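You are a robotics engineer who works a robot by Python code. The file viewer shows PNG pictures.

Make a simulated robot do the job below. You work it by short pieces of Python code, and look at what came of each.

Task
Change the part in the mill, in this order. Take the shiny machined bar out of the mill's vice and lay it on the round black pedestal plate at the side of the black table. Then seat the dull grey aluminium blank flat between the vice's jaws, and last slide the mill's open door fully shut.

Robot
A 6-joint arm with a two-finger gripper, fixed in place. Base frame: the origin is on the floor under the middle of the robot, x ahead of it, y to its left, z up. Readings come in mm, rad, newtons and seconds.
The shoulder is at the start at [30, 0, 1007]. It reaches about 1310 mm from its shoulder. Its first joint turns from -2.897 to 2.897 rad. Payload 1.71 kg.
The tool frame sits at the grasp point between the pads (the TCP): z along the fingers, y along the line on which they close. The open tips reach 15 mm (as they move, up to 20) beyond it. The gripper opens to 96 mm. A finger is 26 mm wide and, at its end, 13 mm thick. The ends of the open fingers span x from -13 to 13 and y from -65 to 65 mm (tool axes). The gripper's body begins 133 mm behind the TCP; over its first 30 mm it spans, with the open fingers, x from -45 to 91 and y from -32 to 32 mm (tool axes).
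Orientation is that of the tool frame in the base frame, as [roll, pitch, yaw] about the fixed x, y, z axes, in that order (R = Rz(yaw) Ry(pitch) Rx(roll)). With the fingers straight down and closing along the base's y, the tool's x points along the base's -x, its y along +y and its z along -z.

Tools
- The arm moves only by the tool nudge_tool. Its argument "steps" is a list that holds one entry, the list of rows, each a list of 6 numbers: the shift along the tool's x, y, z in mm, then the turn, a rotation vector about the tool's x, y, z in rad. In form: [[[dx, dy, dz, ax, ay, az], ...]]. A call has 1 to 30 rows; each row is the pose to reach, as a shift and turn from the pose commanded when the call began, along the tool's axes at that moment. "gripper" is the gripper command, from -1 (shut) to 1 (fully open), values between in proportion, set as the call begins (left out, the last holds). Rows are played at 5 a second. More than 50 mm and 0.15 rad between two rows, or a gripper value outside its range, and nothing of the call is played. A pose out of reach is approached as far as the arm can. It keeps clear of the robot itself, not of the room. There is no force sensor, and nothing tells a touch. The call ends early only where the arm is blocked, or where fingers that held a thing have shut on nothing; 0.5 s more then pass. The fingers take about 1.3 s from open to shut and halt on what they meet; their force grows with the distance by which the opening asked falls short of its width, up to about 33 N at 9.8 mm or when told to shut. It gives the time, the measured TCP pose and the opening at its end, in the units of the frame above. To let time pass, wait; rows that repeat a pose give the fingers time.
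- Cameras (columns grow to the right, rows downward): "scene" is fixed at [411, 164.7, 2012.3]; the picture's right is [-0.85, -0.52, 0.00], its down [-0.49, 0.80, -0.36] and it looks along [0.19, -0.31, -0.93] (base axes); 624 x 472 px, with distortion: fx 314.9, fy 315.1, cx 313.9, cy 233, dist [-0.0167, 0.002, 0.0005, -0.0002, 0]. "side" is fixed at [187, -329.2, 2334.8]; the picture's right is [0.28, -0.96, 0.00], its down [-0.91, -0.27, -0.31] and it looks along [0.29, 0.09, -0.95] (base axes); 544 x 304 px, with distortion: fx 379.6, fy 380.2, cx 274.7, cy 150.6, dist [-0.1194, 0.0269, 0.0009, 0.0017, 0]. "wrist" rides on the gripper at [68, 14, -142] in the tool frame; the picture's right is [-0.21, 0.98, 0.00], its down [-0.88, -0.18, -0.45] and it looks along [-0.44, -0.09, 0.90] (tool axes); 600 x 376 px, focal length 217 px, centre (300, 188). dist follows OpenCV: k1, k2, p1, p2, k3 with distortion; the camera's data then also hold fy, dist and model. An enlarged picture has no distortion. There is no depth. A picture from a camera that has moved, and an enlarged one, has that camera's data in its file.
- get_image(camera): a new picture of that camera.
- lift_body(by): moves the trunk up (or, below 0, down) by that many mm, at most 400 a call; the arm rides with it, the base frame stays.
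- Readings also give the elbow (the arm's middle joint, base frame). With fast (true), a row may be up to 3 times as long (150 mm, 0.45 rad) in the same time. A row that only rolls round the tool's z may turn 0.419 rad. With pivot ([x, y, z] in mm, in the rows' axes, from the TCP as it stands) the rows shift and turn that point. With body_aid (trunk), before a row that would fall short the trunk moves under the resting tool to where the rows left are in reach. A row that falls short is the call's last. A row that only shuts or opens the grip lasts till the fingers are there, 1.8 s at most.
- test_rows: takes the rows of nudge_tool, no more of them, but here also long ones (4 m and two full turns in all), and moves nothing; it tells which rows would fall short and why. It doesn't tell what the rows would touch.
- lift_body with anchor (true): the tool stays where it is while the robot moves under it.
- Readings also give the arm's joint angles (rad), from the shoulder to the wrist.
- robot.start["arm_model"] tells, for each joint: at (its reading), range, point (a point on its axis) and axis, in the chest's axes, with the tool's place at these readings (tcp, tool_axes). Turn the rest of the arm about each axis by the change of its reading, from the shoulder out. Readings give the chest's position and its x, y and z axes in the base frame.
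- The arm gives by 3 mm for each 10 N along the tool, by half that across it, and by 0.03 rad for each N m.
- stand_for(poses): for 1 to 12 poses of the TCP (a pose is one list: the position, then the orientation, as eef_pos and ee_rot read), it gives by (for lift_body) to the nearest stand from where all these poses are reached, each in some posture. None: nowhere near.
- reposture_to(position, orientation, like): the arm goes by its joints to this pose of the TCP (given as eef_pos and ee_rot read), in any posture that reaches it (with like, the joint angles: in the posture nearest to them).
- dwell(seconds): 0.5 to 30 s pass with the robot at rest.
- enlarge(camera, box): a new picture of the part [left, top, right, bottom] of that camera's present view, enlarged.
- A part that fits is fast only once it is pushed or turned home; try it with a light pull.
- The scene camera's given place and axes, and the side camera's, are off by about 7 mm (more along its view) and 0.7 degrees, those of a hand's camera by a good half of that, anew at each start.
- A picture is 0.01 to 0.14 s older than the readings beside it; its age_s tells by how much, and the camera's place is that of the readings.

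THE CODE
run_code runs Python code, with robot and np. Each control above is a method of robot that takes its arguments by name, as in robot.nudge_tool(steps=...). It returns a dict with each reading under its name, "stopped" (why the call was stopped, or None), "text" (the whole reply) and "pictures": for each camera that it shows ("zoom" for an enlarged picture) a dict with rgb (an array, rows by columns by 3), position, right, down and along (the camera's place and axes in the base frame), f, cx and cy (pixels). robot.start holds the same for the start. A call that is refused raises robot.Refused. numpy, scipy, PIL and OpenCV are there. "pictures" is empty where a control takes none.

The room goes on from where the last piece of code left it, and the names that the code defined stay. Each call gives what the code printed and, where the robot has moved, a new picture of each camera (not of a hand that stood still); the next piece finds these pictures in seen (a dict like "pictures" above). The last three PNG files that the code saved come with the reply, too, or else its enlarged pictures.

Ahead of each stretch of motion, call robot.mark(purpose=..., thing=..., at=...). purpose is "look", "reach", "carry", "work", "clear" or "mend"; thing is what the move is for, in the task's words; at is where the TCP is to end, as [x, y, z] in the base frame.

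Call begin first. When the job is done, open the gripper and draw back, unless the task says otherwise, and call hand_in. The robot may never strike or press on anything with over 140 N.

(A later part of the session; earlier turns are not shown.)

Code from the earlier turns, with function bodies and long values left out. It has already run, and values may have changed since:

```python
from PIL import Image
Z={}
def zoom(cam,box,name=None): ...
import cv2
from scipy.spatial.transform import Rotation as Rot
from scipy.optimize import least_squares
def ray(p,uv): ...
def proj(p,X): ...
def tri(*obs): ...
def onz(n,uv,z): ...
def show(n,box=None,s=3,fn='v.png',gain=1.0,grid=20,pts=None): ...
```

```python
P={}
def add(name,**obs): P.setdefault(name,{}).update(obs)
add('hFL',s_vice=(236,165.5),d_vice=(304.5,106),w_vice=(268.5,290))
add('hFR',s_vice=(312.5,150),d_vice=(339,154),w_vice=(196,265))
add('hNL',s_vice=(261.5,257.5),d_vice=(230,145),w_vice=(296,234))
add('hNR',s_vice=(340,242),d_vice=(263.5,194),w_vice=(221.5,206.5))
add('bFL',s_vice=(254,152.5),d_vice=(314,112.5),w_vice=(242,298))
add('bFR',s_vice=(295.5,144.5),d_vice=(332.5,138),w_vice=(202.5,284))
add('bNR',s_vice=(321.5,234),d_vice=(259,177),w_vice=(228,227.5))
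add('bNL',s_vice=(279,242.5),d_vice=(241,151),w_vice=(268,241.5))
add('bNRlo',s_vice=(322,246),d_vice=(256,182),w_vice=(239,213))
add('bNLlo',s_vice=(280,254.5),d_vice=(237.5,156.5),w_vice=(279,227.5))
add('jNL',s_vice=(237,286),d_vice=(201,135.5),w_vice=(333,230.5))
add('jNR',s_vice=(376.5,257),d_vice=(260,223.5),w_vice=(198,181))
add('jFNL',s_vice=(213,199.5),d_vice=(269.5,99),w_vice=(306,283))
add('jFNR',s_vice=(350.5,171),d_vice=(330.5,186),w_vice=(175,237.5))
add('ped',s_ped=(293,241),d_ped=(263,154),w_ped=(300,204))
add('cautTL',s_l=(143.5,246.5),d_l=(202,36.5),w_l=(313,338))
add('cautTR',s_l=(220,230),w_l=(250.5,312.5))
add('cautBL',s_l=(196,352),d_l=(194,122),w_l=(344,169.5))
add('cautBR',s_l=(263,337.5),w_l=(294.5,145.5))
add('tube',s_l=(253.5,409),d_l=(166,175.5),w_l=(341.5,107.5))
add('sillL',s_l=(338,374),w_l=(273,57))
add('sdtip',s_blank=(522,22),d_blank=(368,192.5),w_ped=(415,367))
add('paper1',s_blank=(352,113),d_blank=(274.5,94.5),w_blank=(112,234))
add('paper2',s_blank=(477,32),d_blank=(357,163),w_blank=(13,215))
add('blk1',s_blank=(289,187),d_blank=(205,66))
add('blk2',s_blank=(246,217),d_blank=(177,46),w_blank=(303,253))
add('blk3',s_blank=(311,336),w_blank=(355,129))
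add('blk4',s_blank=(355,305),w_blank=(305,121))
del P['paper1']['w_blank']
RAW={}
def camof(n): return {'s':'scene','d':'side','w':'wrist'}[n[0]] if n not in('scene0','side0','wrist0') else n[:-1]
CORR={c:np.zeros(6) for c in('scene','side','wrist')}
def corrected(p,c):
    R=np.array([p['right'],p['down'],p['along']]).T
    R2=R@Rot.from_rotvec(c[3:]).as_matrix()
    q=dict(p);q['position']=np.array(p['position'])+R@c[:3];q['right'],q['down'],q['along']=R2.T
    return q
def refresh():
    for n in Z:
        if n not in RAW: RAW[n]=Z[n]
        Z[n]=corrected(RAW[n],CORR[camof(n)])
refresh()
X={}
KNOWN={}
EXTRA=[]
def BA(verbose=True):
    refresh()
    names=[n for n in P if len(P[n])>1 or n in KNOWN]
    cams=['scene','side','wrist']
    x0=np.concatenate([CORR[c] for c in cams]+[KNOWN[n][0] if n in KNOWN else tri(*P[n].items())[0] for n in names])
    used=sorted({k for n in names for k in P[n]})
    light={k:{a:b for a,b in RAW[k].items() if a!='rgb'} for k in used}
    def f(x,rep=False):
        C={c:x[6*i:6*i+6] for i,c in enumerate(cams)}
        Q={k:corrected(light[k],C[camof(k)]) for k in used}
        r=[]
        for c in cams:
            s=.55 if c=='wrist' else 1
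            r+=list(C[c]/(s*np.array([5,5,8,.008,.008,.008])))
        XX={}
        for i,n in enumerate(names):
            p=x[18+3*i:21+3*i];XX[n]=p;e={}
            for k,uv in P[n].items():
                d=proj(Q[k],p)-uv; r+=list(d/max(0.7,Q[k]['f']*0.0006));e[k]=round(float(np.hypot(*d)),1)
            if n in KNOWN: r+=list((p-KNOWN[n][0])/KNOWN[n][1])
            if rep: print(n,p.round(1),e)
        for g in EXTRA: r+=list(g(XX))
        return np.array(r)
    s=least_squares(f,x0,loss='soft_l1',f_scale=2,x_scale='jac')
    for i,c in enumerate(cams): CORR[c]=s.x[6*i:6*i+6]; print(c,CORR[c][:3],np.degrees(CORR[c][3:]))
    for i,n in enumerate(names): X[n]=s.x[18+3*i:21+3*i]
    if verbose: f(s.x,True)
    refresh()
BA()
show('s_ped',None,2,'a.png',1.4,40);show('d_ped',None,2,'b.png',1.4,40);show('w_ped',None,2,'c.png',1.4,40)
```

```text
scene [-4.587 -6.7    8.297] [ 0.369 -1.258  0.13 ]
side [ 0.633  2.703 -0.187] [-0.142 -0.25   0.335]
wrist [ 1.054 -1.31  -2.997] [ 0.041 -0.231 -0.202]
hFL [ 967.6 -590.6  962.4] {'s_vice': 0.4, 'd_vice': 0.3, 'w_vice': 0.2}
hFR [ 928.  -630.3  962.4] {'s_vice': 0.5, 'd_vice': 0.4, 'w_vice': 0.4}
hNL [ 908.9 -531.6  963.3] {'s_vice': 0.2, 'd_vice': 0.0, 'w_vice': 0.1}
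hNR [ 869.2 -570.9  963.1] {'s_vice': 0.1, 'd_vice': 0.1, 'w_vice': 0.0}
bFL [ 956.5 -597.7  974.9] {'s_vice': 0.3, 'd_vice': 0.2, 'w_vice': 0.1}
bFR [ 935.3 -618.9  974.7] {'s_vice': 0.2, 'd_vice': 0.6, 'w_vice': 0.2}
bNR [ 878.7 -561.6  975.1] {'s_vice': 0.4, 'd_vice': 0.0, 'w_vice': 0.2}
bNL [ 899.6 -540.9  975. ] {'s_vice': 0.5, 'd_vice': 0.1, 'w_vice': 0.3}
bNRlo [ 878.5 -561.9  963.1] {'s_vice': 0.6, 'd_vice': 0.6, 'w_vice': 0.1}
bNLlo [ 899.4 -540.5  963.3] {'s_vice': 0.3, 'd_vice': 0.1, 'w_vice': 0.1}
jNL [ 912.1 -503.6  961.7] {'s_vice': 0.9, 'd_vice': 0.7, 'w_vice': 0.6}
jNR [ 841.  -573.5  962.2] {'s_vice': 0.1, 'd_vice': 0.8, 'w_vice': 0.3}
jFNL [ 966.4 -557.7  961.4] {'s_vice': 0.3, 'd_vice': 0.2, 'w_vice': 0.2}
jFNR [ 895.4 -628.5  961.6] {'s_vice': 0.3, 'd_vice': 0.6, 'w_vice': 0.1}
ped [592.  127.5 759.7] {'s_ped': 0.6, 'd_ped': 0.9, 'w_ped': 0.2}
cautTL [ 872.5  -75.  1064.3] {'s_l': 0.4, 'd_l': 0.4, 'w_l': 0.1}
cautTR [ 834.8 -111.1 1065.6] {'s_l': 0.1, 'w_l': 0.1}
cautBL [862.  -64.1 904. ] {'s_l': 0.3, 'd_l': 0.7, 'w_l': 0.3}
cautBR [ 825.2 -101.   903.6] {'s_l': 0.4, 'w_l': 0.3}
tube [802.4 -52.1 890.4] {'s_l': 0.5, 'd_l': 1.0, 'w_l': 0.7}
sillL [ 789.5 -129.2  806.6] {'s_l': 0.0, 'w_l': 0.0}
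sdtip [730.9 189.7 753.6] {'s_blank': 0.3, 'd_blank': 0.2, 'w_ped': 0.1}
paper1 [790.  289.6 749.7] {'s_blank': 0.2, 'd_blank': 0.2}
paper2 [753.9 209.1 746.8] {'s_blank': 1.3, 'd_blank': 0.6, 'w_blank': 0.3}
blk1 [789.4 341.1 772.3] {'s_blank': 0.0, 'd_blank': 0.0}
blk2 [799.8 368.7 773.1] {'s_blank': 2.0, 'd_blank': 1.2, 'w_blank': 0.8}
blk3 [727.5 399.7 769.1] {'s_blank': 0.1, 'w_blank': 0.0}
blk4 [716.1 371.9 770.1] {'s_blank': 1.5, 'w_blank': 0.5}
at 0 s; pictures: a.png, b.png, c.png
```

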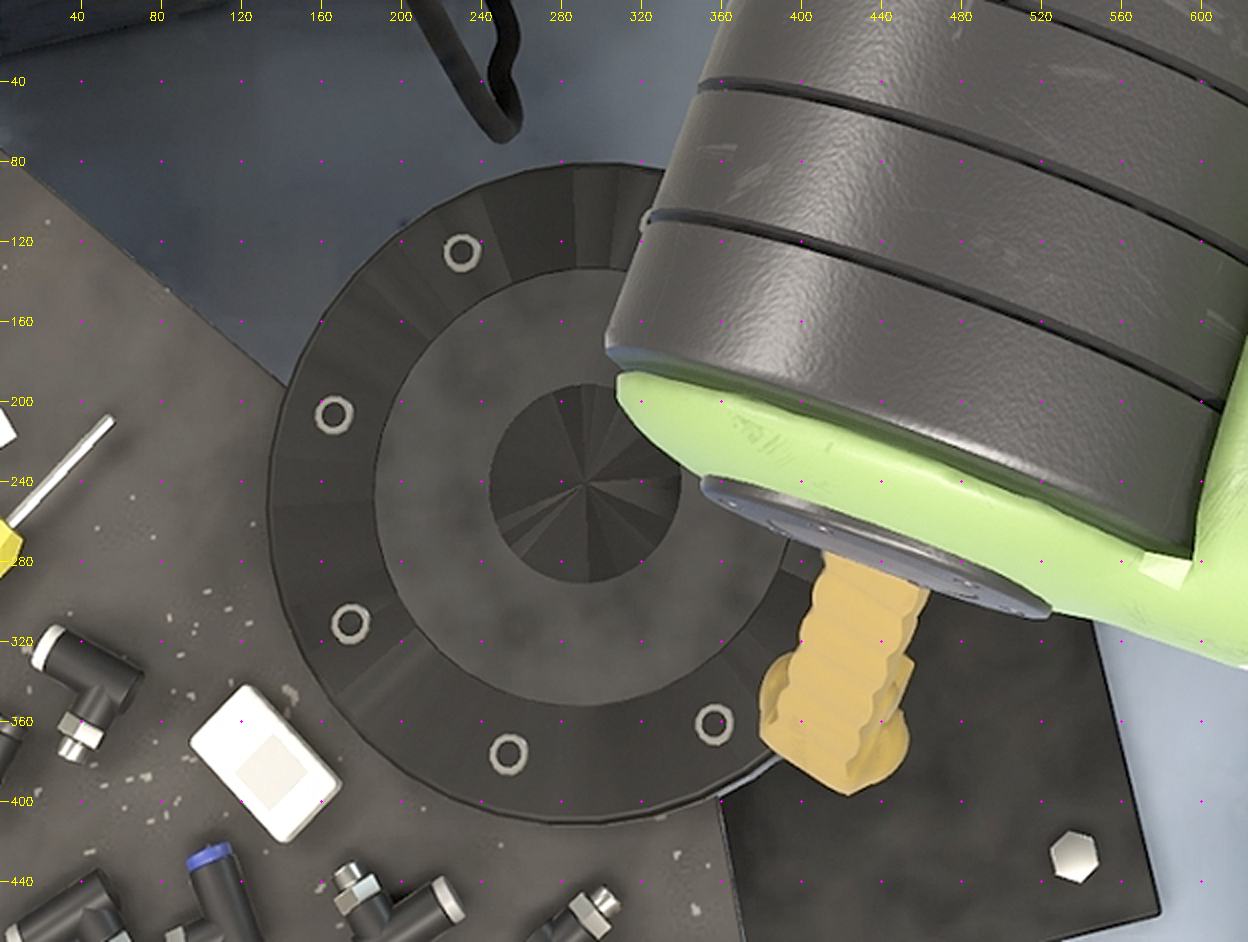

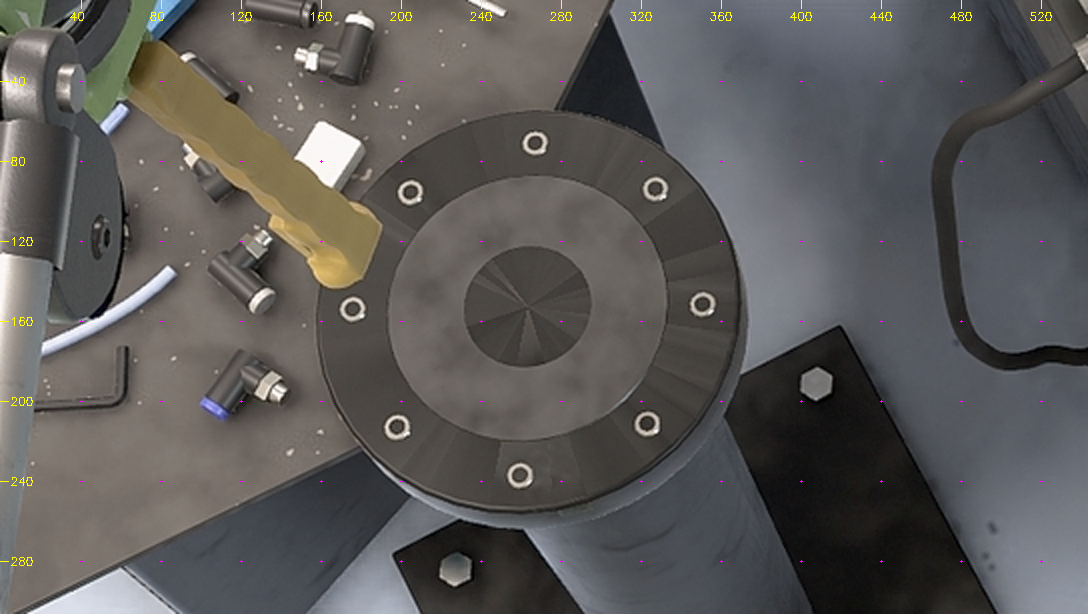

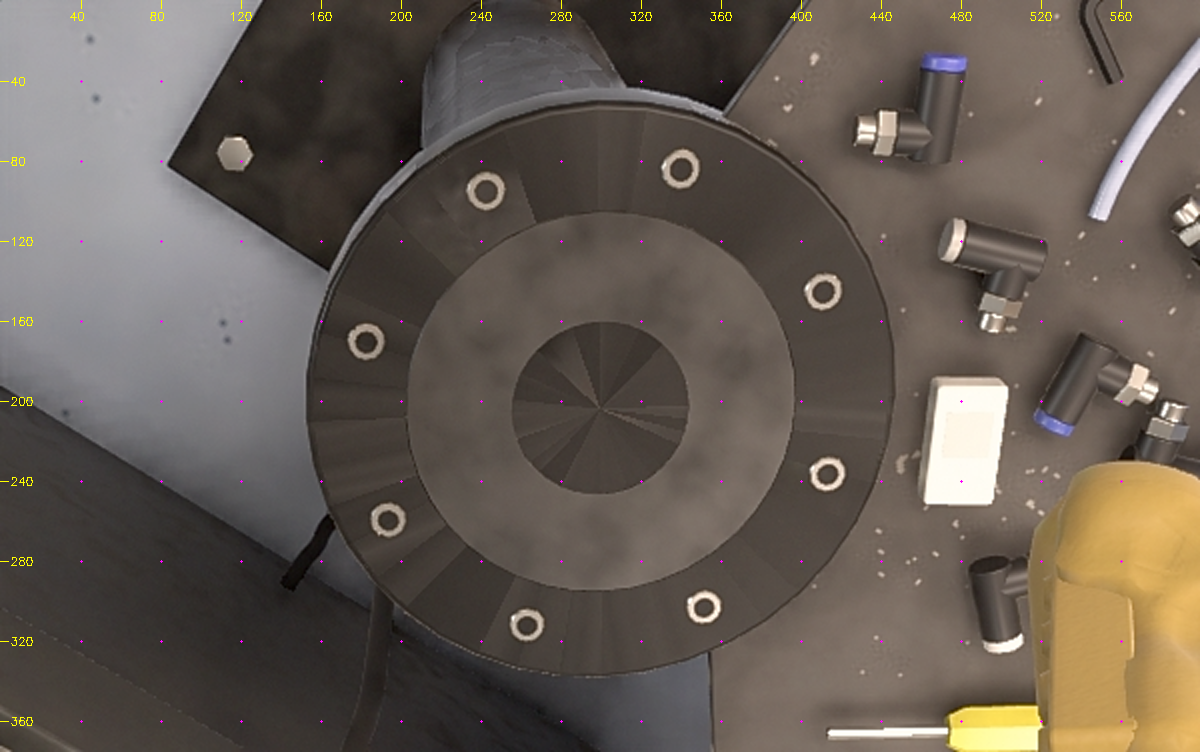

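```python
bs={'s_ped':[(230.5,126),(166.5,207),(175,311),(254,376.5),(356.5,361.5)],
'd_ped':[(267,71),(327,94),(351,151.5),(323,211.5),(259.5,237),(198,213),(176,154),(204.5,95.5)],
'w_ped':[(242.5,95),(340,84),(411,145.5),(413,236.5),(351.5,303),(263,312),(193.5,259.5),(182.5,170)]}
for k,l in bs.items():
    for uv in l:
        q=onz(k,uv,760)-X['ped'];a=np.degrees(np.arctan2(q[1],q[0]));i=int(round((a-14)/45))%8
        add('pb%d'%i,**{k:uv})
add('fb1',d_ped=(227,284),w_ped=(116.5,76))
add('fc1',d_ped=(196,276.5),w_ped=(83,82))
add('hex',d_ped=(60.5,172.5),w_ped=(558,39))
BA(False)
for n in X:
    if n[:2] in('pb','fb','fc','he','bl','pe','bF','bN'): print(n,X[n].round(1))
ang=np.radians(-45.3)
W=np.array([np.cos(ang),np.sin(ang),0]);U=np.array([-np.sin(ang),np.cos(ang),0]);K=np.array([0,0,1.])
def M(p): return np.array([p@W,p@U,p[2]]).round(1)
def B(w,u,z): return w*W+u*U+z*K
for n in('bFL','bFR','bNL','bNR','cautTL','cautTR','cautBL','cautBR','sillL','tube','ped','blk1'): print(n,M(X[n]))
for nm,o in dict(hTopRoot=[('s_h',(293,76)),('d_h',(326,106))],hBotRoot=[('s_h',(201,346)),('w_h',(406,191))],
   lTopRoot=[('s_l',(310,63)),('d_l',(302,67))],seam=[('s_h',(92,461)),('d_h',(137,170))],
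   tool=[('s_door',(203,92))]).items():
    if len(o)>1:
        x,r=tri(*o);print(nm,x.round(1),M(x),r)
zoom('scene',[255,0,445,110],'s_sp');zoom('side',[280,0,420,110],'d_sp');zoom('wrist',[0,230,230,376],'w_sp')
show('s_sp',None,2,'a.png',1.6,40);show('d_sp',None,2,'b.png',1.6,40);show('w_sp',None,2,'c.png',1.6,40)
```

```text
scene [-5.362 -7.396  4.129] [ 0.658 -1.322  0.506]
side [  7.121 -13.68    7.991] [-0.399 -0.47   0.531]
wrist [  0.684 -11.002  -7.73 ] [-1.688 -0.262 -0.053]
bFL [ 948.3 -588.8 1002.3]
bFR [ 927.6 -609.8 1001.4]
bNR [ 873.4 -554.7  999. ]
bNL [ 893.9 -534.3  999.3]
bNRlo [ 873.3 -554.9  987.2]
bNLlo [ 893.8 -533.8  988. ]
ped [597.5 124.9 776.8]
blk1 [794.6 335.8 786.8]
blk2 [803.8 362.6 791.7]
blk3 [733.3 394.1 784.3]
blk4 [721.8 366.5 785.4]
pb7 [669.2  87.1 775.7]
pb0 [675.3 148.3 775.5]
pb1 [636.  195.6 775.6]
pb2 [574.7 201.5 775.4]
pb3 [526.9 162.5 776.4]
pb6 [622.4  47.9 773.2]
pb5 [560.4  54.1 773.7]
pb4 [521.  101.5 775.7]
fb1 [ 453.8   56.2 1005.7]
fc1 [ 439.    55.8 1090.1]
hex [524.4 291.7 791.9]
bFL [1085.6  259.9 1002.3]
bFR [1085.9  230.4 1001.4]
bNL [1008.6  259.6  999.3]
bNR [1008.6  230.6  999. ]
cautTL [ 669.4  566.8 1078.3]
cautTR [ 668.4  514.7 1078.7]
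cautBL [653.8 567.1 922. ]
cautBR [653.6 515.5 921.3]
sillL [647.2 471.1 829. ]
tube [604.3 534.2 906.3]
ped [331.5 512.6 776.8]
blk1 [320.2 801.  786.8]
hTopRoot [ 494.5 -487.  1217.5] [ 694.     8.9 1217.5] [3.8, 3.8]
hBotRoot [ 475.5 -475.6  937.3] [672.5   3.4 937.3] [0.3, 0.3]
lTopRoot [ 795.1 -191.  1214.4] [ 695.   430.8 1214.4] [2.0, 2.0]
seam [ 507.9 -410.   833.3] [648.6  72.6 833.3] [0.6, 0.6]
s_sp (471, 624, 3) {'position': array([ 411. ,  164.7, 2012.3]), 'right': array([-0.854, -0.521,  0.   ]), 'down': array([-0.486,  0.796, -0.359]), 'along': array([ 0.187, -0.307, -0.933]), 'f': 1022.4, 'cx': 193.0, 'cy': 797.1, 'age_s': 0.05}
d_sp (307, 544, 3) {'position': array([ 187. , -329.2, 2334.8]), 'right': array([ 0.284, -0.959,  0.   ]), 'down': array([-0.912, -0.27 , -0.307]), 'along': array([ 0.294,  0.087, -0.952]), 'f': 1010.3, 'cx': 64.6, 'cy': 415.3, 'age_s': 0.046}
w_sp (376, 600, 3) {'position': array([ 394.8,  105.9, 1424.8]), 'right': array([0.206, 0.979, 0.002]), 'down': array([ 0.876, -0.186,  0.444]), 'along': array([ 0.435, -0.09 , -0.896]), 'f': 559.2, 'cx': 772.6, 'cy': -108.2, 'age_s': 0.049}
at 0 s; pictures: a.png, b.png, c.png
```

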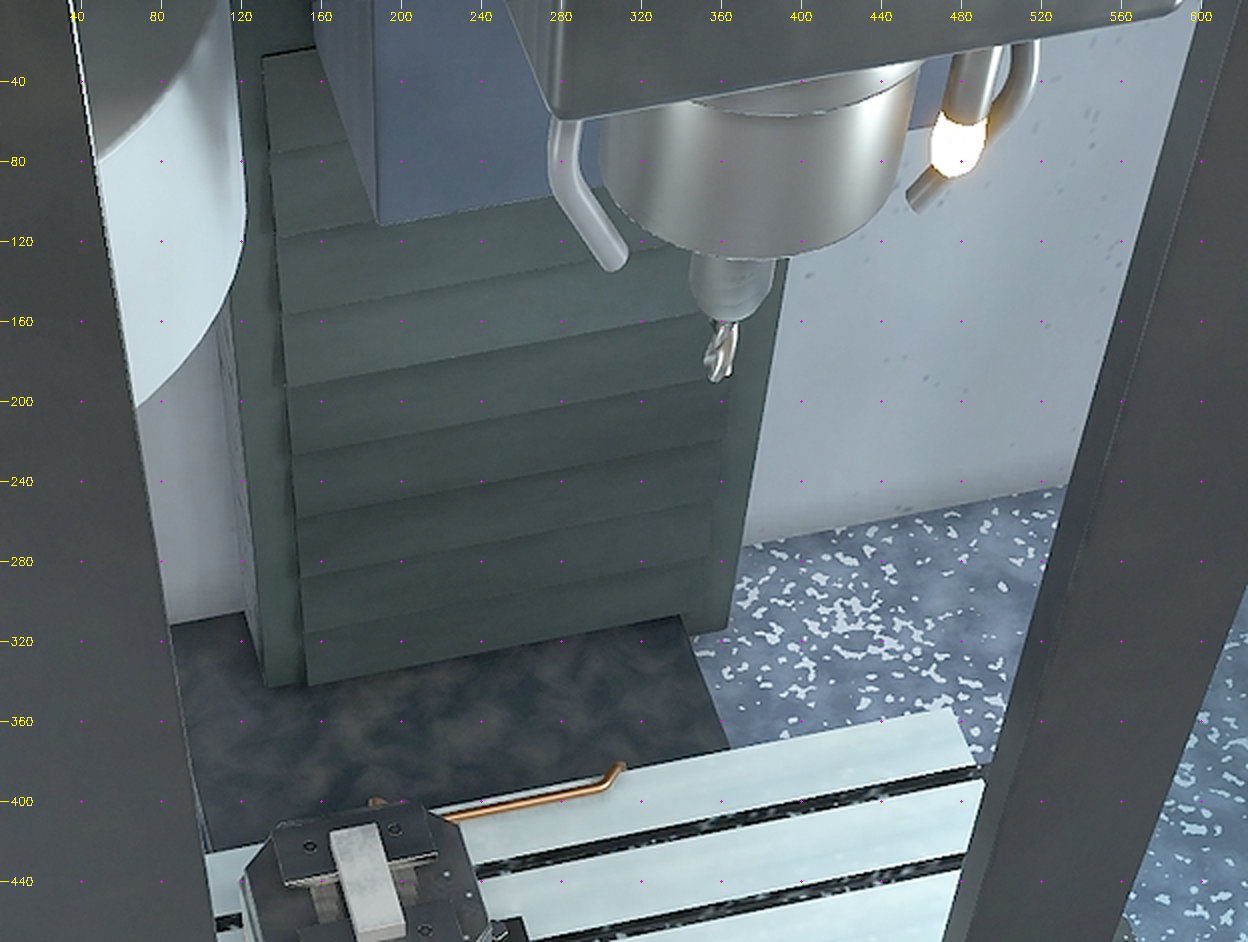

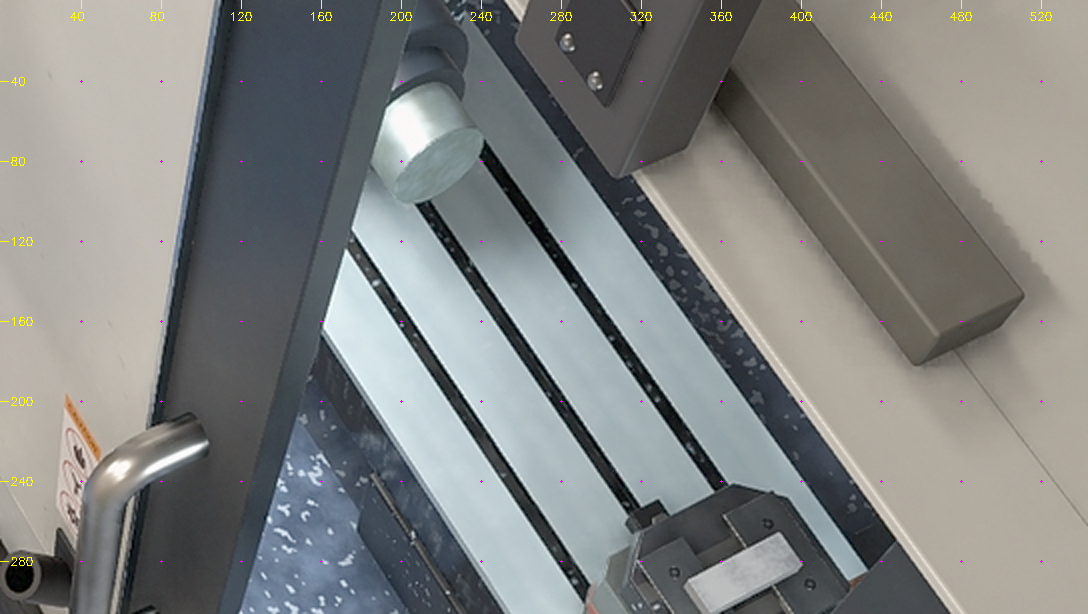

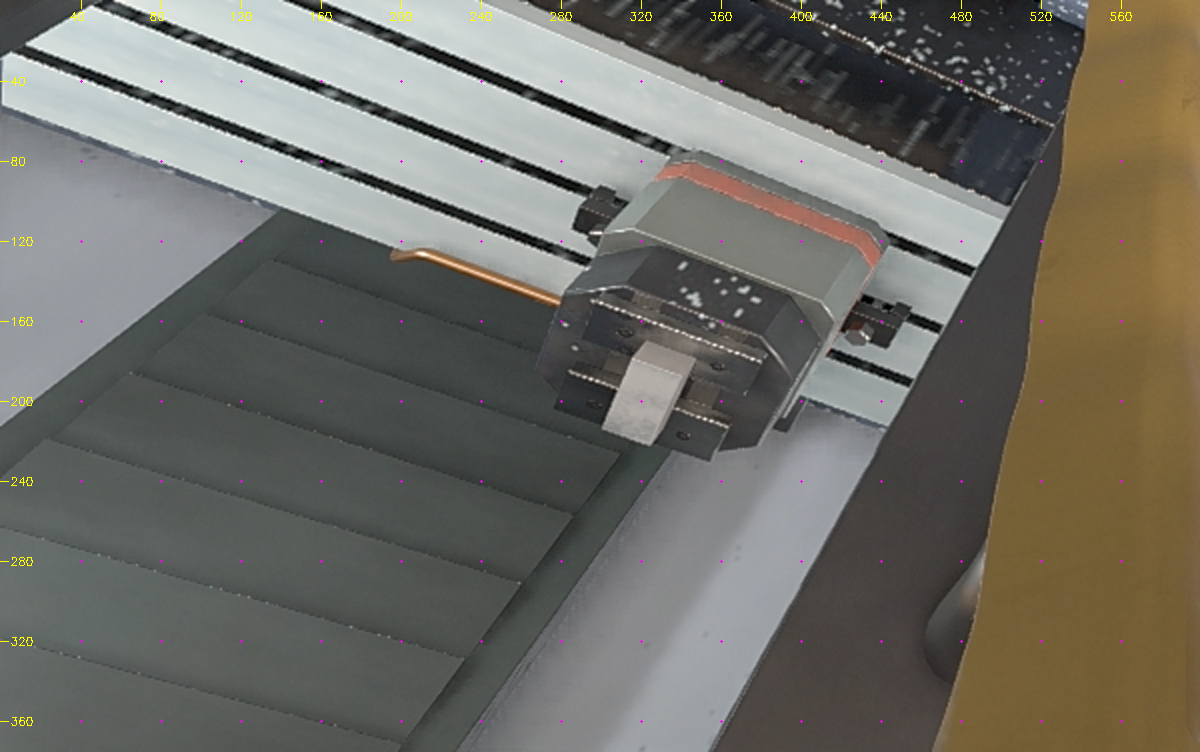

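```python
del P['fb1'],P['fc1'],P['hex']
for c in CORR: CORR[c]=np.zeros(6)
BA(False)
print(onz('w_ped',(116.5,76),20),onz('d_ped',(227,284),20),onz('d_ped',(407,191),20),onz('s_ped',(537,428),20))
zoom('side',[185,150,275,225],'d_fl');zoom('wrist',[235,35,345,130],'w_fl');zoom('side',[200,215,290,275],'d_rb')
show('d_fl',None,2,'a.png',1.6,40);show('w_fl',None,2,'b.png',1.6,40);show('d_rb',None,2,'c.png',1.6,40)
```

```text
scene [-4.983 -6.856  8.115] [ 0.364 -1.226  0.106]
side [0.652 3.255 0.035] [-0.132 -0.24   0.308]
wrist [ 1.077 -1.253 -3.075] [ 0.052 -0.24  -0.2  ]
[590.506 -60.915  20.   ] [595.049 326.646  20.   ] [786.463 135.298  20.   ] [402.157 128.943  20.   ]
d_fl (307, 544, 3) {'position': array([ 187. , -329.2, 2334.8]), 'right': array([ 0.284, -0.959,  0.   ]), 'down': array([-0.912, -0.27 , -0.307]), 'along': array([ 0.294,  0.087, -0.952]), 'f': 1539.1, 'cx': 455.5, 'cy': 2.4, 'age_s': 0.046}
w_fl (376, 600, 3) {'position': array([ 394.8,  105.9, 1424.8]), 'right': array([0.206, 0.979, 0.002]), 'down': array([ 0.876, -0.186,  0.444]), 'along': array([ 0.435, -0.09 , -0.896]), 'f': 859.4, 'cx': 339.6, 'cy': 605.6, 'age_s': 0.049}
d_rb (307, 544, 3) {'position': array([ 187. , -329.2, 2334.8]), 'right': array([ 0.284, -0.959,  0.   ]), 'down': array([-0.912, -0.27 , -0.307]), 'along': array([ 0.294,  0.087, -0.952]), 'f': 1884.8, 'cx': 422.6, 'cy': -320.5, 'age_s': 0.046}
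at 0 s; pictures: a.png, b.png, c.png
```

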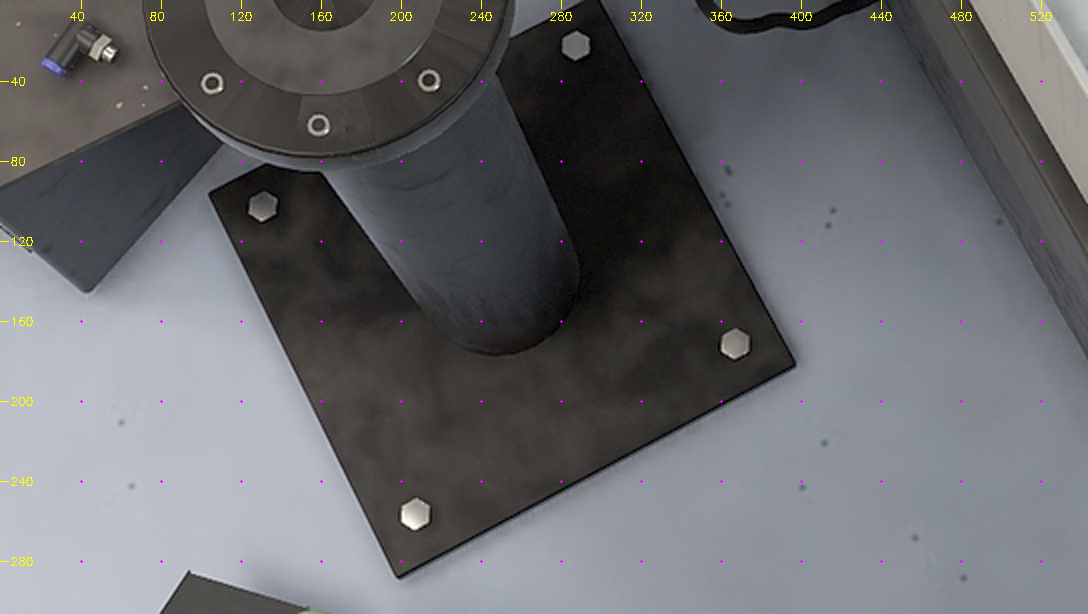

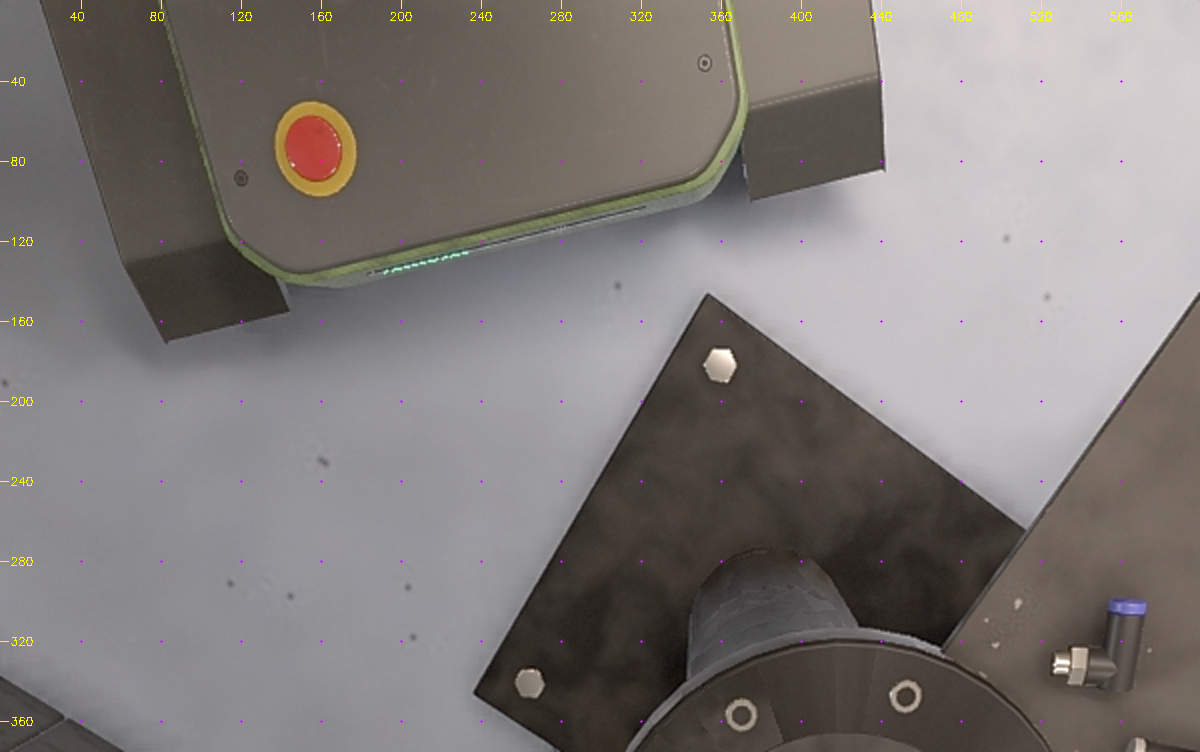

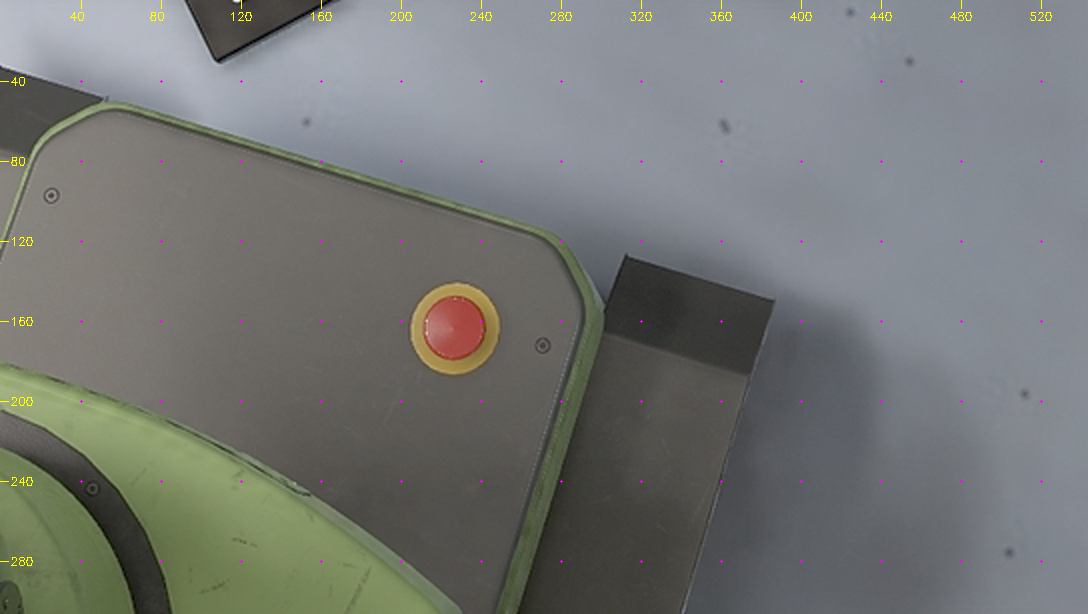

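```python
add('fb1',d_fl=(367,171),w_fl=(264,341),w_ped=(116.5,76))
add('fb2',d_fl=(207,256.5),w_fl=(359.5,182),s_ped=(537,428))
add('fc2',d_fl=(198.5,287),w_fl=(353.5,146),s_ped=(579,455.5))
add('fl1',d_fl=(411.5,220.5),w_fl=(206,318))
add('fl2',d_fl=(400.5,243),w_fl=(203.5,293))
add('fl3',d_fl=(457,268.5),w_fl=(144.5,297.5),d_rb=(424.5,5.5))
add('fl4',d_fl=(481,288.5),w_fl=(114.5,291),d_rb=(454,30))
add('fl5',d_fl=(65,242.5),w_fl=(502.5,118.5))
add('fl6',d_rb=(152.5,60.5),w_fl=(308.5,142.5))
add('scrR',d_rb=(270.7,172),w_fl=(119.8,88.3))
add('scrL',d_rb=(25,97),w_fl=(351.8,30.8))
EXTRA[:]=[lambda X:[X['fl%d'%i][2]/2 for i in range(1,7)],
 lambda X:[(X['scrR'][1]+X['scrL'][1])/2,(X['scrR'][0]-X['scrL'][0]),(X['scrR'][2]-X['scrL'][2])],
 lambda X:[(X[a][2]-X['hFL'][2])/.3 for a in('hFR','hNL','hNR')]+[(X['pb%d'%i][2]-X['pb0'][2])/.3 for i in range(1,8)]]
BA(False)
for n in X:
    if n[:2] in('fb','fc','bl','pe','bF','bN','fl','sc','hF'): print(n,X[n].round(1))
def rep():
  for n in('bFL','bFR','bNL','bNR','cautTL','cautTR','cautBL','cautBR','sillL','tube','ped','blk1'): print(n,M(X[n]))
  for nm,o in dict(hTopRoot=[('s_h',(293,76)),('d_h',(326,106))],hBotRoot=[('s_h',(201,346)),('w_h',(406,191))],
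   lTopRoot=[('s_l',(310,63)),('d_l',(302,67))],seam=[('s_h',(92,461)),('d_h',(137,170))]).items():
        x,r=tri(*o);print(nm,x.round(1),M(x),r)
rep()
def plane(n,a,b):
    o,d1=ray(Z[n],a);_,d2=ray(Z[n],b);nn=np.cross(d1,d2);nn/=np.linalg.norm(nn);return nn,nn@o
def line_at(z,*pl):
    A=np.array([p[0][:2] for p in pl]);b=np.array([p[1]-p[0][2]*z for p in pl])
    xy=np.linalg.lstsq(A,b,rcond=None)[0];return np.array([*xy,z])
for z in(850,1200,1600):
    print('left door edge',M(line_at(z,plane('s_l',(403,10),(452,340)),plane('d_l',(374,0),(290,300)))))
    print('right door edge',M(line_at(z,plane('s_h',(240,0),(108,454)),plane('d_h',(325,0),(155,186)))))
    print('right handle',M(line_at(z,plane('s_h',(315,225),(245,395)),plane('d_h',(215,175),(160,233)),plane('w_h',(0,246),(330,118)))))
    print('left handle',M(line_at(z,plane('s_l',(341,190),(375,335)),plane('d_l',(230,130),(218,225)))))
o,d=ray(Z['s_sp'],(358,189))
for w in(1000,1060,1150,1250): print('tool tip if',M(o+d*(w-o@W)/(d@W)))
o,d=ray(Z['s_sp'],(280,58))
for w in(900,1000,1060): print('head corner if',M(o+d*(w-o@W)/(d@W)))
o,d=ray(Z['d_sp'],(400,208))
for w in(700,740,780): print('top edge if',M(o+d*(w-o@W)/(d@W)))
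show('scene0',None,2,'a.png',1.3,40);show('side0',None,2,'b.png',1.3,40)
```

```text
scene [-7.008 -9.319  6.119] [ 0.513 -1.094  0.035]
side [ 0.488 -0.077 -4.402] [-0.255  0.033  0.192]
wrist [-1.251 -2.784 -0.576] [-0.192 -0.421 -0.358]
hFL [ 972.1 -598.4  962.3]
hFR [ 932.4 -638.4  962.3]
bFL [ 961.1 -605.5  974.8]
bFR [ 939.8 -627.   974.5]
bNR [ 883.  -569.6  974.4]
bNL [ 904.  -548.7  974.2]
bNRlo [ 882.8 -569.9  962.3]
bNLlo [ 903.8 -548.3  962.5]
ped [594.8 122.3 752.3]
blk1 [794.3 338.2 760.9]
blk2 [803.6 365.4 765.6]
blk3 [730.9 396.6 761.2]
blk4 [719.4 368.6 762.5]
fb1 [593.5 -68.9  27.3]
fc1 [ 439.    55.8 1090.1]
fb2 [403.2 121.8  29.6]
fc2 [356.5 121.9  18.8]
fl1 [ 544.3 -154.     0.1]
fl2 [ 507.1 -147.8    0.1]
fl3 [ 494.5 -240.8   -0.2]
fl4 [ 475.8 -284.    -0.1]
fl5 [365.1 340.5   0.3]
fl6 [337.4  59.4  -0. ]
scrR [ 245.2 -140.7  235. ]
scrL [245.4 141.2 235. ]
bFL [1106.5  257.2  974.8]
bFR [1106.7  227.   974.5]
bNL [1025.9  256.6  974.2]
bNR [1025.9  227.   974.4]
cautTL [ 673.8  567.1 1060.9]
cautTR [ 673.6  514.7 1061.8]
cautBL [659.  566.7 899.7]
cautBR [659.5 514.3 899.4]
sillL [654.2 468.5 802.8]
tube [608.4 532.6 885.6]
ped [331.5 508.8 752.3]
blk1 [318.3 802.5 760.9]
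hTopRoot [ 493.6 -499.5 1201.7] [ 702.3   -0.5 1201.7] [0.2, 0.2]
hBotRoot [ 475.  -482.8  928.6] [677.3  -2.  928.6] [0.3, 0.3]
lTopRoot [ 797.1 -195.  1200.8] [ 699.3  429.4 1200.8] [0.2, 0.2]
seam [ 506.5 -423.4  808.6] [657.2  62.2 808.6] [0.5, 0.5]
left door edge [667.4 370.  850. ]
right door edge [670.6  45.1 850. ]
right handle [607.6  -3.3 850. ]
left handle [606. 430. 850.]
left door edge [ 700.5  369.1 1200. ]
right door edge [ 703.1   45.2 1200. ]
right handle [ 634.9   -0.4 1200. ]
left handle [ 633.9  427.5 1200. ]
left door edge [ 738.4  368.1 1600. ]
right door edge [ 740.1   45.3 1600. ]
right handle [ 666.1    2.9 1600. ]
left handle [ 665.8  424.5 1600. ]
tool tip if [1000.    81.1 1336. ]
tool tip if [1060.    56.8 1286.4]
tool tip if [1150.    20.2 1212. ]
tool tip if [1250.   -20.4 1129.4]
head corner if [ 900.   194.1 1532.2]
head corner if [1000.   163.6 1465.5]
head corner if [1060.   145.3 1425.5]
top edge if [ 700.    77.7 1774.9]
top edge if [ 740.    99.  1707.5]
top edge if [ 780.   120.2 1640.1]
at 0 s; pictures: a.png, b.png
```

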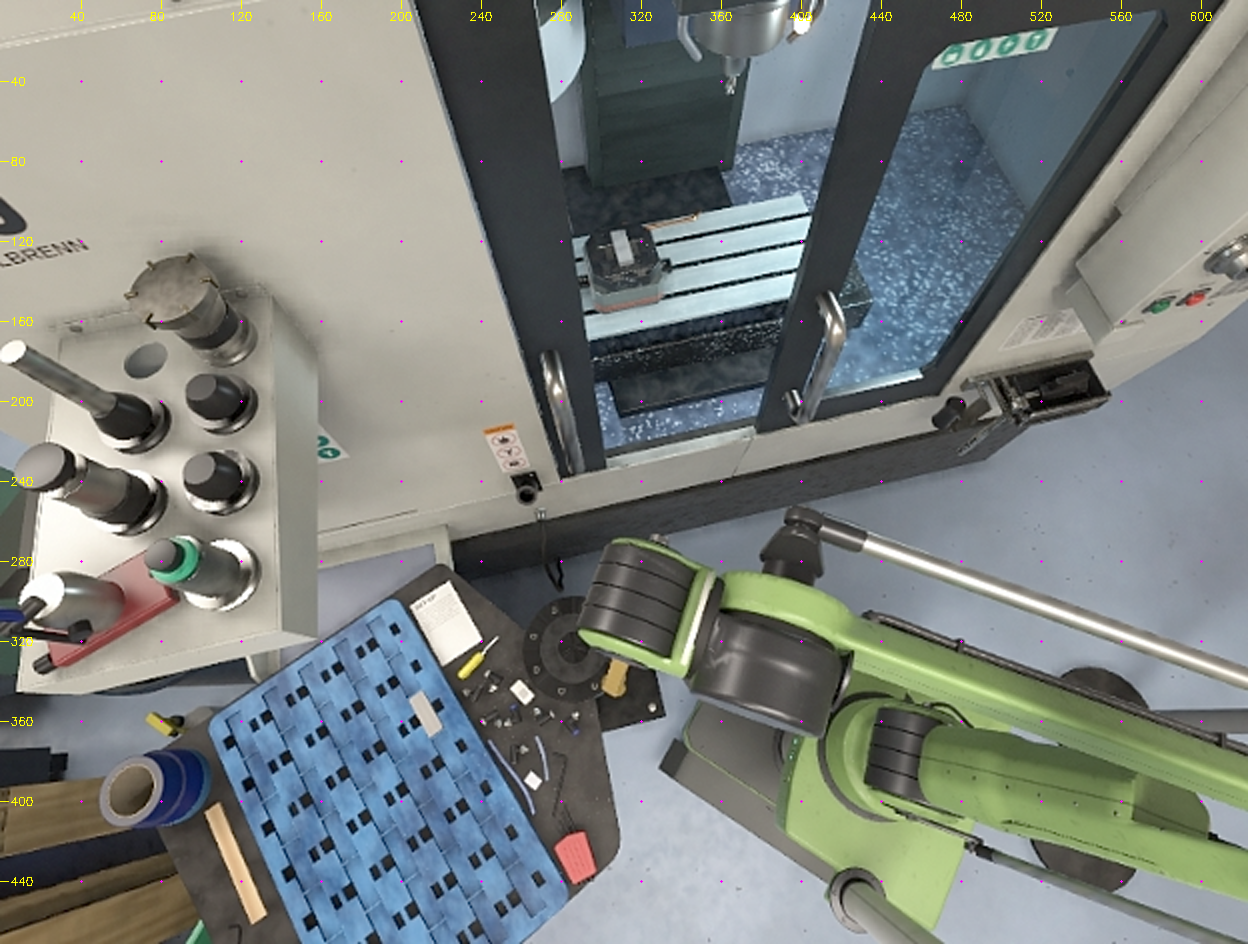

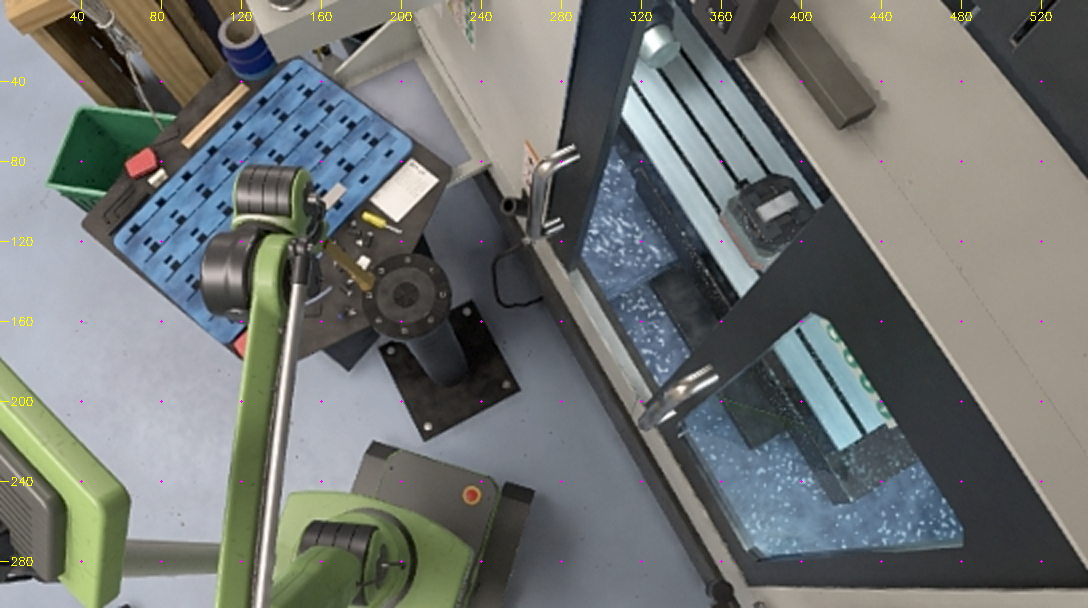

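```python
az=.22;er=np.array([np.cos(az),np.sin(az),0]);et=np.array([-np.sin(az),np.cos(az),0])
def A(p): q=p-np.array([30,0,0]);return np.array([q@er,q@et,q[2]]).round(0)
x,r=tri(('scene0',(401,258)),('side0',(151,122)));print('rod end',A(x),r)
x,r=tri(('scene0',(322,303)),('side0',(135,97)));print('j5',A(x),r)
print('j4 left',A(onz('scene0',(390,364),1540)),A(onz('side0',(101,135),1540)))
x,r=tri(('scene0',(158,318)),('side0',(138,31)));print('rack',x,M(x),r)
x,r=tri(('scene0',(141,316)),('side0',(129,16)));print('rack top',x,M(x),r)
print('right jamb',M(onz('scene0',(468,200),805)))
zoom('wrist',[195,170,275,240],'w_f1');zoom('wrist',[345,145,425,215],'w_f2');zoom('scene',[275,320,345,360],'s_f')
show('w_f1',None,2,'a.png',1.3,40);show('w_f2',None,2,'b.png',1.3,40);show('s_blank',[200,140,420,380],4,'c.png',1.3,20)
```

```text
rod end [ 356.  -79. 1614.] [0.4, 0.4]
j5 [ 441.   -3. 1545.] [2.0, 2.0]
j4 left [ 324.   46. 1540.] [ 345.   62. 1540.]
rack [ 732.571  267.04  1373.951] [ 325.5  708.5 1374. ] [1.3, 1.3]
rack top [ 727.292  267.484 1449.547] [ 321.4  705.1 1449.5] [2.0, 2.0]
right jamb [ 649.5 -347.7  805. ]
w_f1 (376, 600, 3) {'position': array([ 394.8,  105.9, 1424.8]), 'right': array([0.206, 0.979, 0.002]), 'down': array([ 0.876, -0.186,  0.444]), 'along': array([ 0.435, -0.09 , -0.896]), 'f': 1166.3, 'cx': 649.1, 'cy': 96.7, 'age_s': 0.049}
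w_f2 (376, 600, 3) {'position': array([ 394.8,  105.9, 1424.8]), 'right': array([0.206, 0.979, 0.002]), 'down': array([ 0.876, -0.186,  0.444]), 'along': array([ 0.435, -0.09 , -0.896]), 'f': 1166.3, 'cx': -156.6, 'cy': 231.0, 'age_s': 0.049}
s_f (471, 624, 3) {'position': array([ 411. ,  164.7, 2012.3]), 'right': array([-0.854, -0.521,  0.   ]), 'down': array([-0.486,  0.796, -0.359]), 'along': array([ 0.187, -0.307, -0.933]), 'f': 2799.9, 'cx': 346.6, 'cy': -716.7, 'age_s': 0.05}
at 0 s; pictures: a.png, b.png, c.png
```

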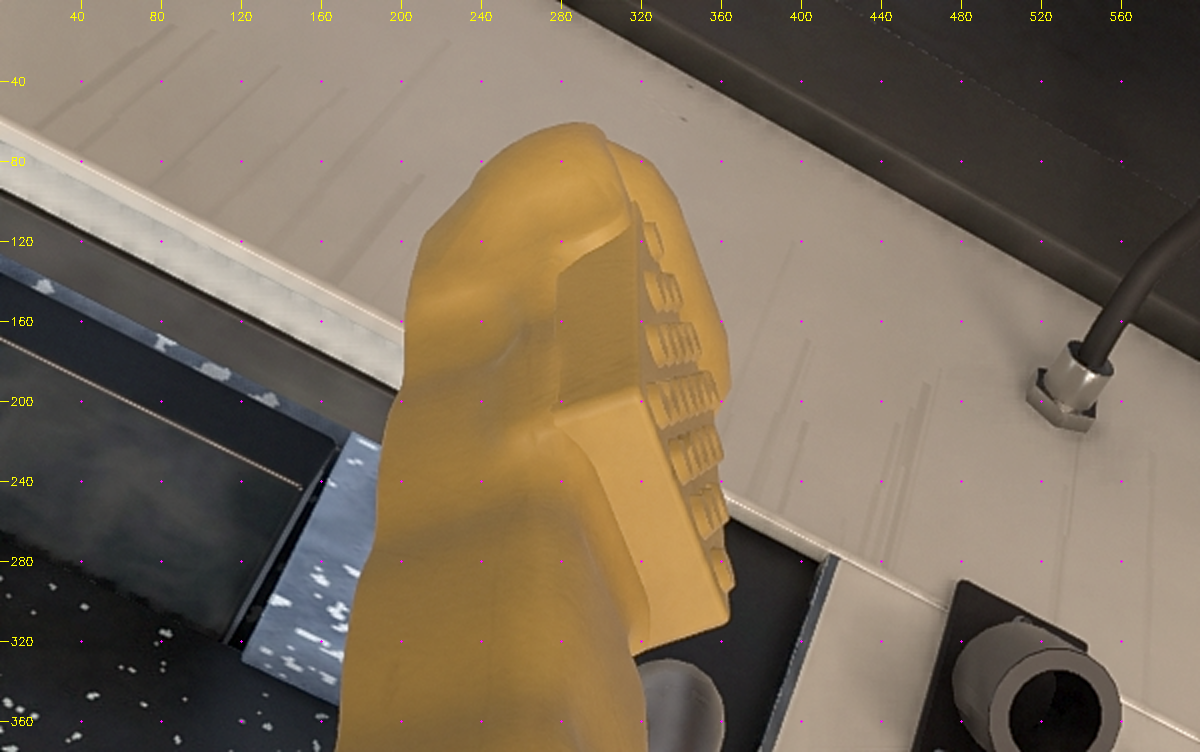

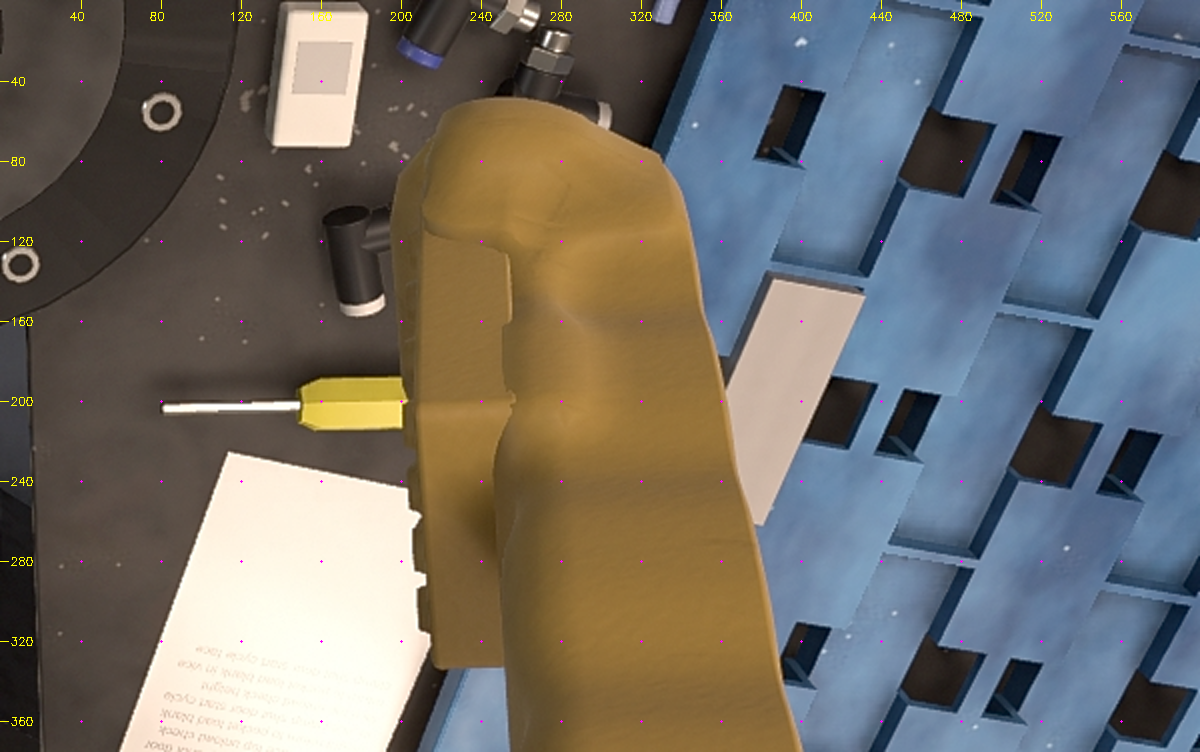

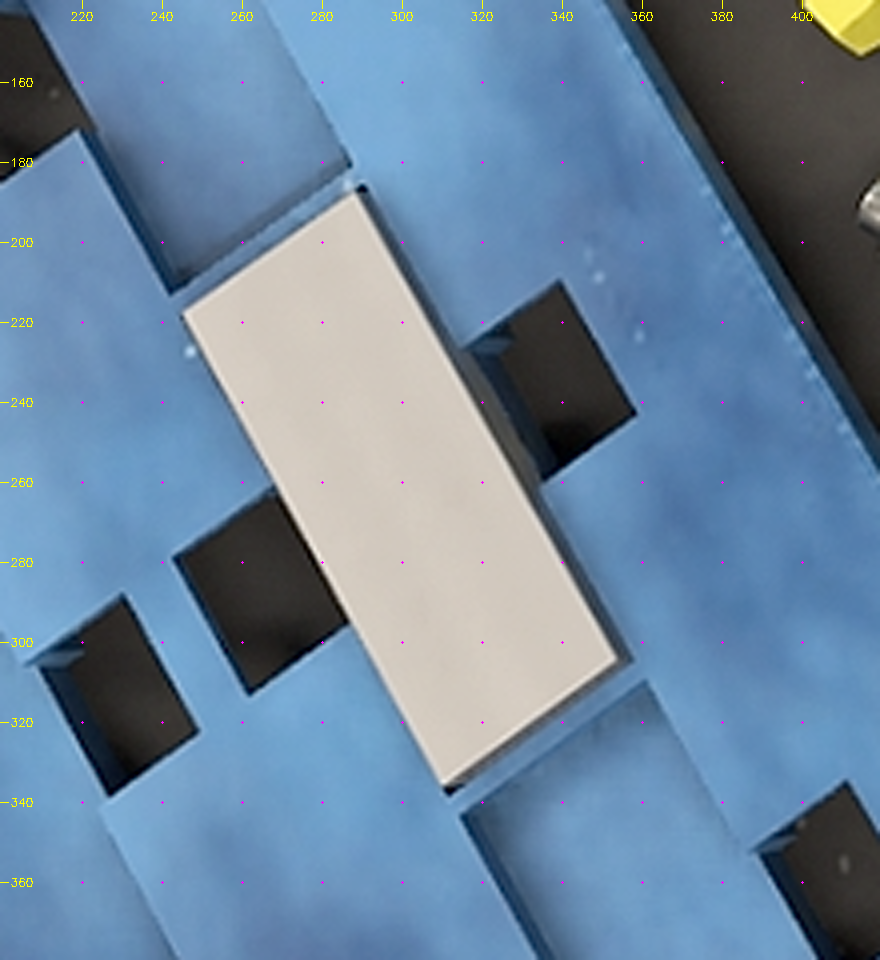

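```python
S=robot.start
def pose(r): return np.array(r['eef_pos'],float),Rot.from_euler('xyz',r['ee_rot']).as_matrix()
p0,R0=pose(S)
def tool_on_y(n,uv,y,pp=p0,RR=R0):
    o,d=ray(Z[n],uv);o=RR.T@(o-pp);d=RR.T@d;return (o+d*(y-o[1])/d[1]).round(1)
print('pad L');
for uv in[(364,310),(318,194),(316,105),(300,64),(325,80),(364,190)]: print(uv,tool_on_y('w_f1',uv,-46),tool_on_y('w_f1',uv,-49),tool_on_y('w_f1',uv,-52))
print('scene R')
for uv in[(424,396),(380,368),(380,345),(392,327),(445,385),(454,368),(456,332)]: print(uv,tool_on_y('s_ped',uv,50),tool_on_y('s_ped',uv,63))
show('s_f',None,2,'a.png',1.0,40);show('d_ped',[100,70,220,160],8,'b.png',1.0,10)
def Rtool(head,tilt):
    h=np.array([np.cos(head),np.sin(head),0]);y=np.array([-np.sin(head),np.cos(head),0])
    z=np.sin(tilt)*h-np.cos(tilt)*K
    return np.array([np.cross(y,z),y,z]).T
def rel(pc,Rc,p,R): return [*map(float,Rc.T@(p-pc)),*map(float,Rot.from_matrix(Rc.T@R).as_rotvec())]
def eul(R): return list(map(float,Rot.from_matrix(R).as_euler('xyz')))
for t in(0,5,10,15,20):
    R=Rtool(ang,np.radians(t))
    rows=[rel(p0,R0,q,R) for q in(B(520,190,1150),B(1066,242,1060),B(1066,242,980))]
    print(t,robot.test_rows(steps=[rows])['text'])
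    print(robot.stand_for(poses=[[*map(float,B(1066,242,z)),*eul(R)] for z in(980,1050)])['text'])
```

```text
pad L
(364, 310) [-25.9 -46.   -6.3] [-30.4 -49.    0.4] [-34.9 -52.    7.1]
(318, 194) [ -5.9 -46.   -6.4] [ -9.4 -49.    0.3] [-12.9 -52.    7. ]
(316, 105) [  2.8 -46.    3.8] [ -0.3 -49.   11. ] [ -3.4 -52.   18.2]
(300, 64) [  9.4 -46.    3.7] [  6.6 -49.   10.9] [  3.8 -52.   18.1]
(325, 80) [  3.7 -46.   10.2] [  0.6 -49.   17.7] [ -2.4 -52.   25.2]
(364, 190) [-15.  -46.    9.4] [-18.9 -49.   16.9] [-22.9 -52.   24.4]
scene R
(424, 396) [-220.4   50.  4974.8] [ -39.9   63.  1011.4]
(380, 368) [-420.7   50.  5809.9] [-101.    63.  1266.2]
(380, 345) [-82.  50. 868.] [   2.3   63.  -241.4]
(392, 327) [-25.6  50.  131.1] [  19.6   63.  -466.2]
(445, 385) [-18.6  50.  734.1] [  21.7   63.  -282.3]
(454, 368) [  4.8  50.  137. ] [  28.8   63.  -464.4]
(456, 332) [  14.6   50.  -210.7] [  31.8   63.  -570.5]
0 would fall short: row 1, 2, 3 (row 1: the arm would meet the robot's body; short by 100.0 mm and 0.209 rad; no clear posture reaches the last pose from here; it does with the tool turned by [0.0, -0.524, 0.0] rad about the base axes; with body_aid the robot looks for a place from which the rows are in reach)
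by: None
5 would fall short: row 1, 2, 3 (row 1: the arm would meet the robot's body; short by 70.0 mm and 0.157 rad; the last pose is in reach with the trunk moved by 50.0 mm; with body_aid the robot looks for a place from which the rows are in reach)
by: None
10 would fall short: row 1, 2, 3 (row 1: the arm would meet the robot's body; short by 33.0 mm and 0.07 rad; another posture of the arm reaches the last pose; with body_aid the robot looks for a place from which the rows are in reach)
by: None
15 would fall short: row 2, 3 (row 2: the arm would meet the robot's body; short by 553.0 mm and 0.0 rad; another posture of the arm reaches the last pose; with body_aid the robot looks for a place from which the rows are in reach)
by: None
20 would fall short: row 2, 3 (row 2: the arm would meet the robot's body; short by 536.0 mm and 0.0 rad; another posture of the arm reaches the last pose; with body_aid the robot looks for a place from which the rows are in reach)
by: 200.0
at 0 s; pictures: scene, wrist, side, a.png, b.png
```

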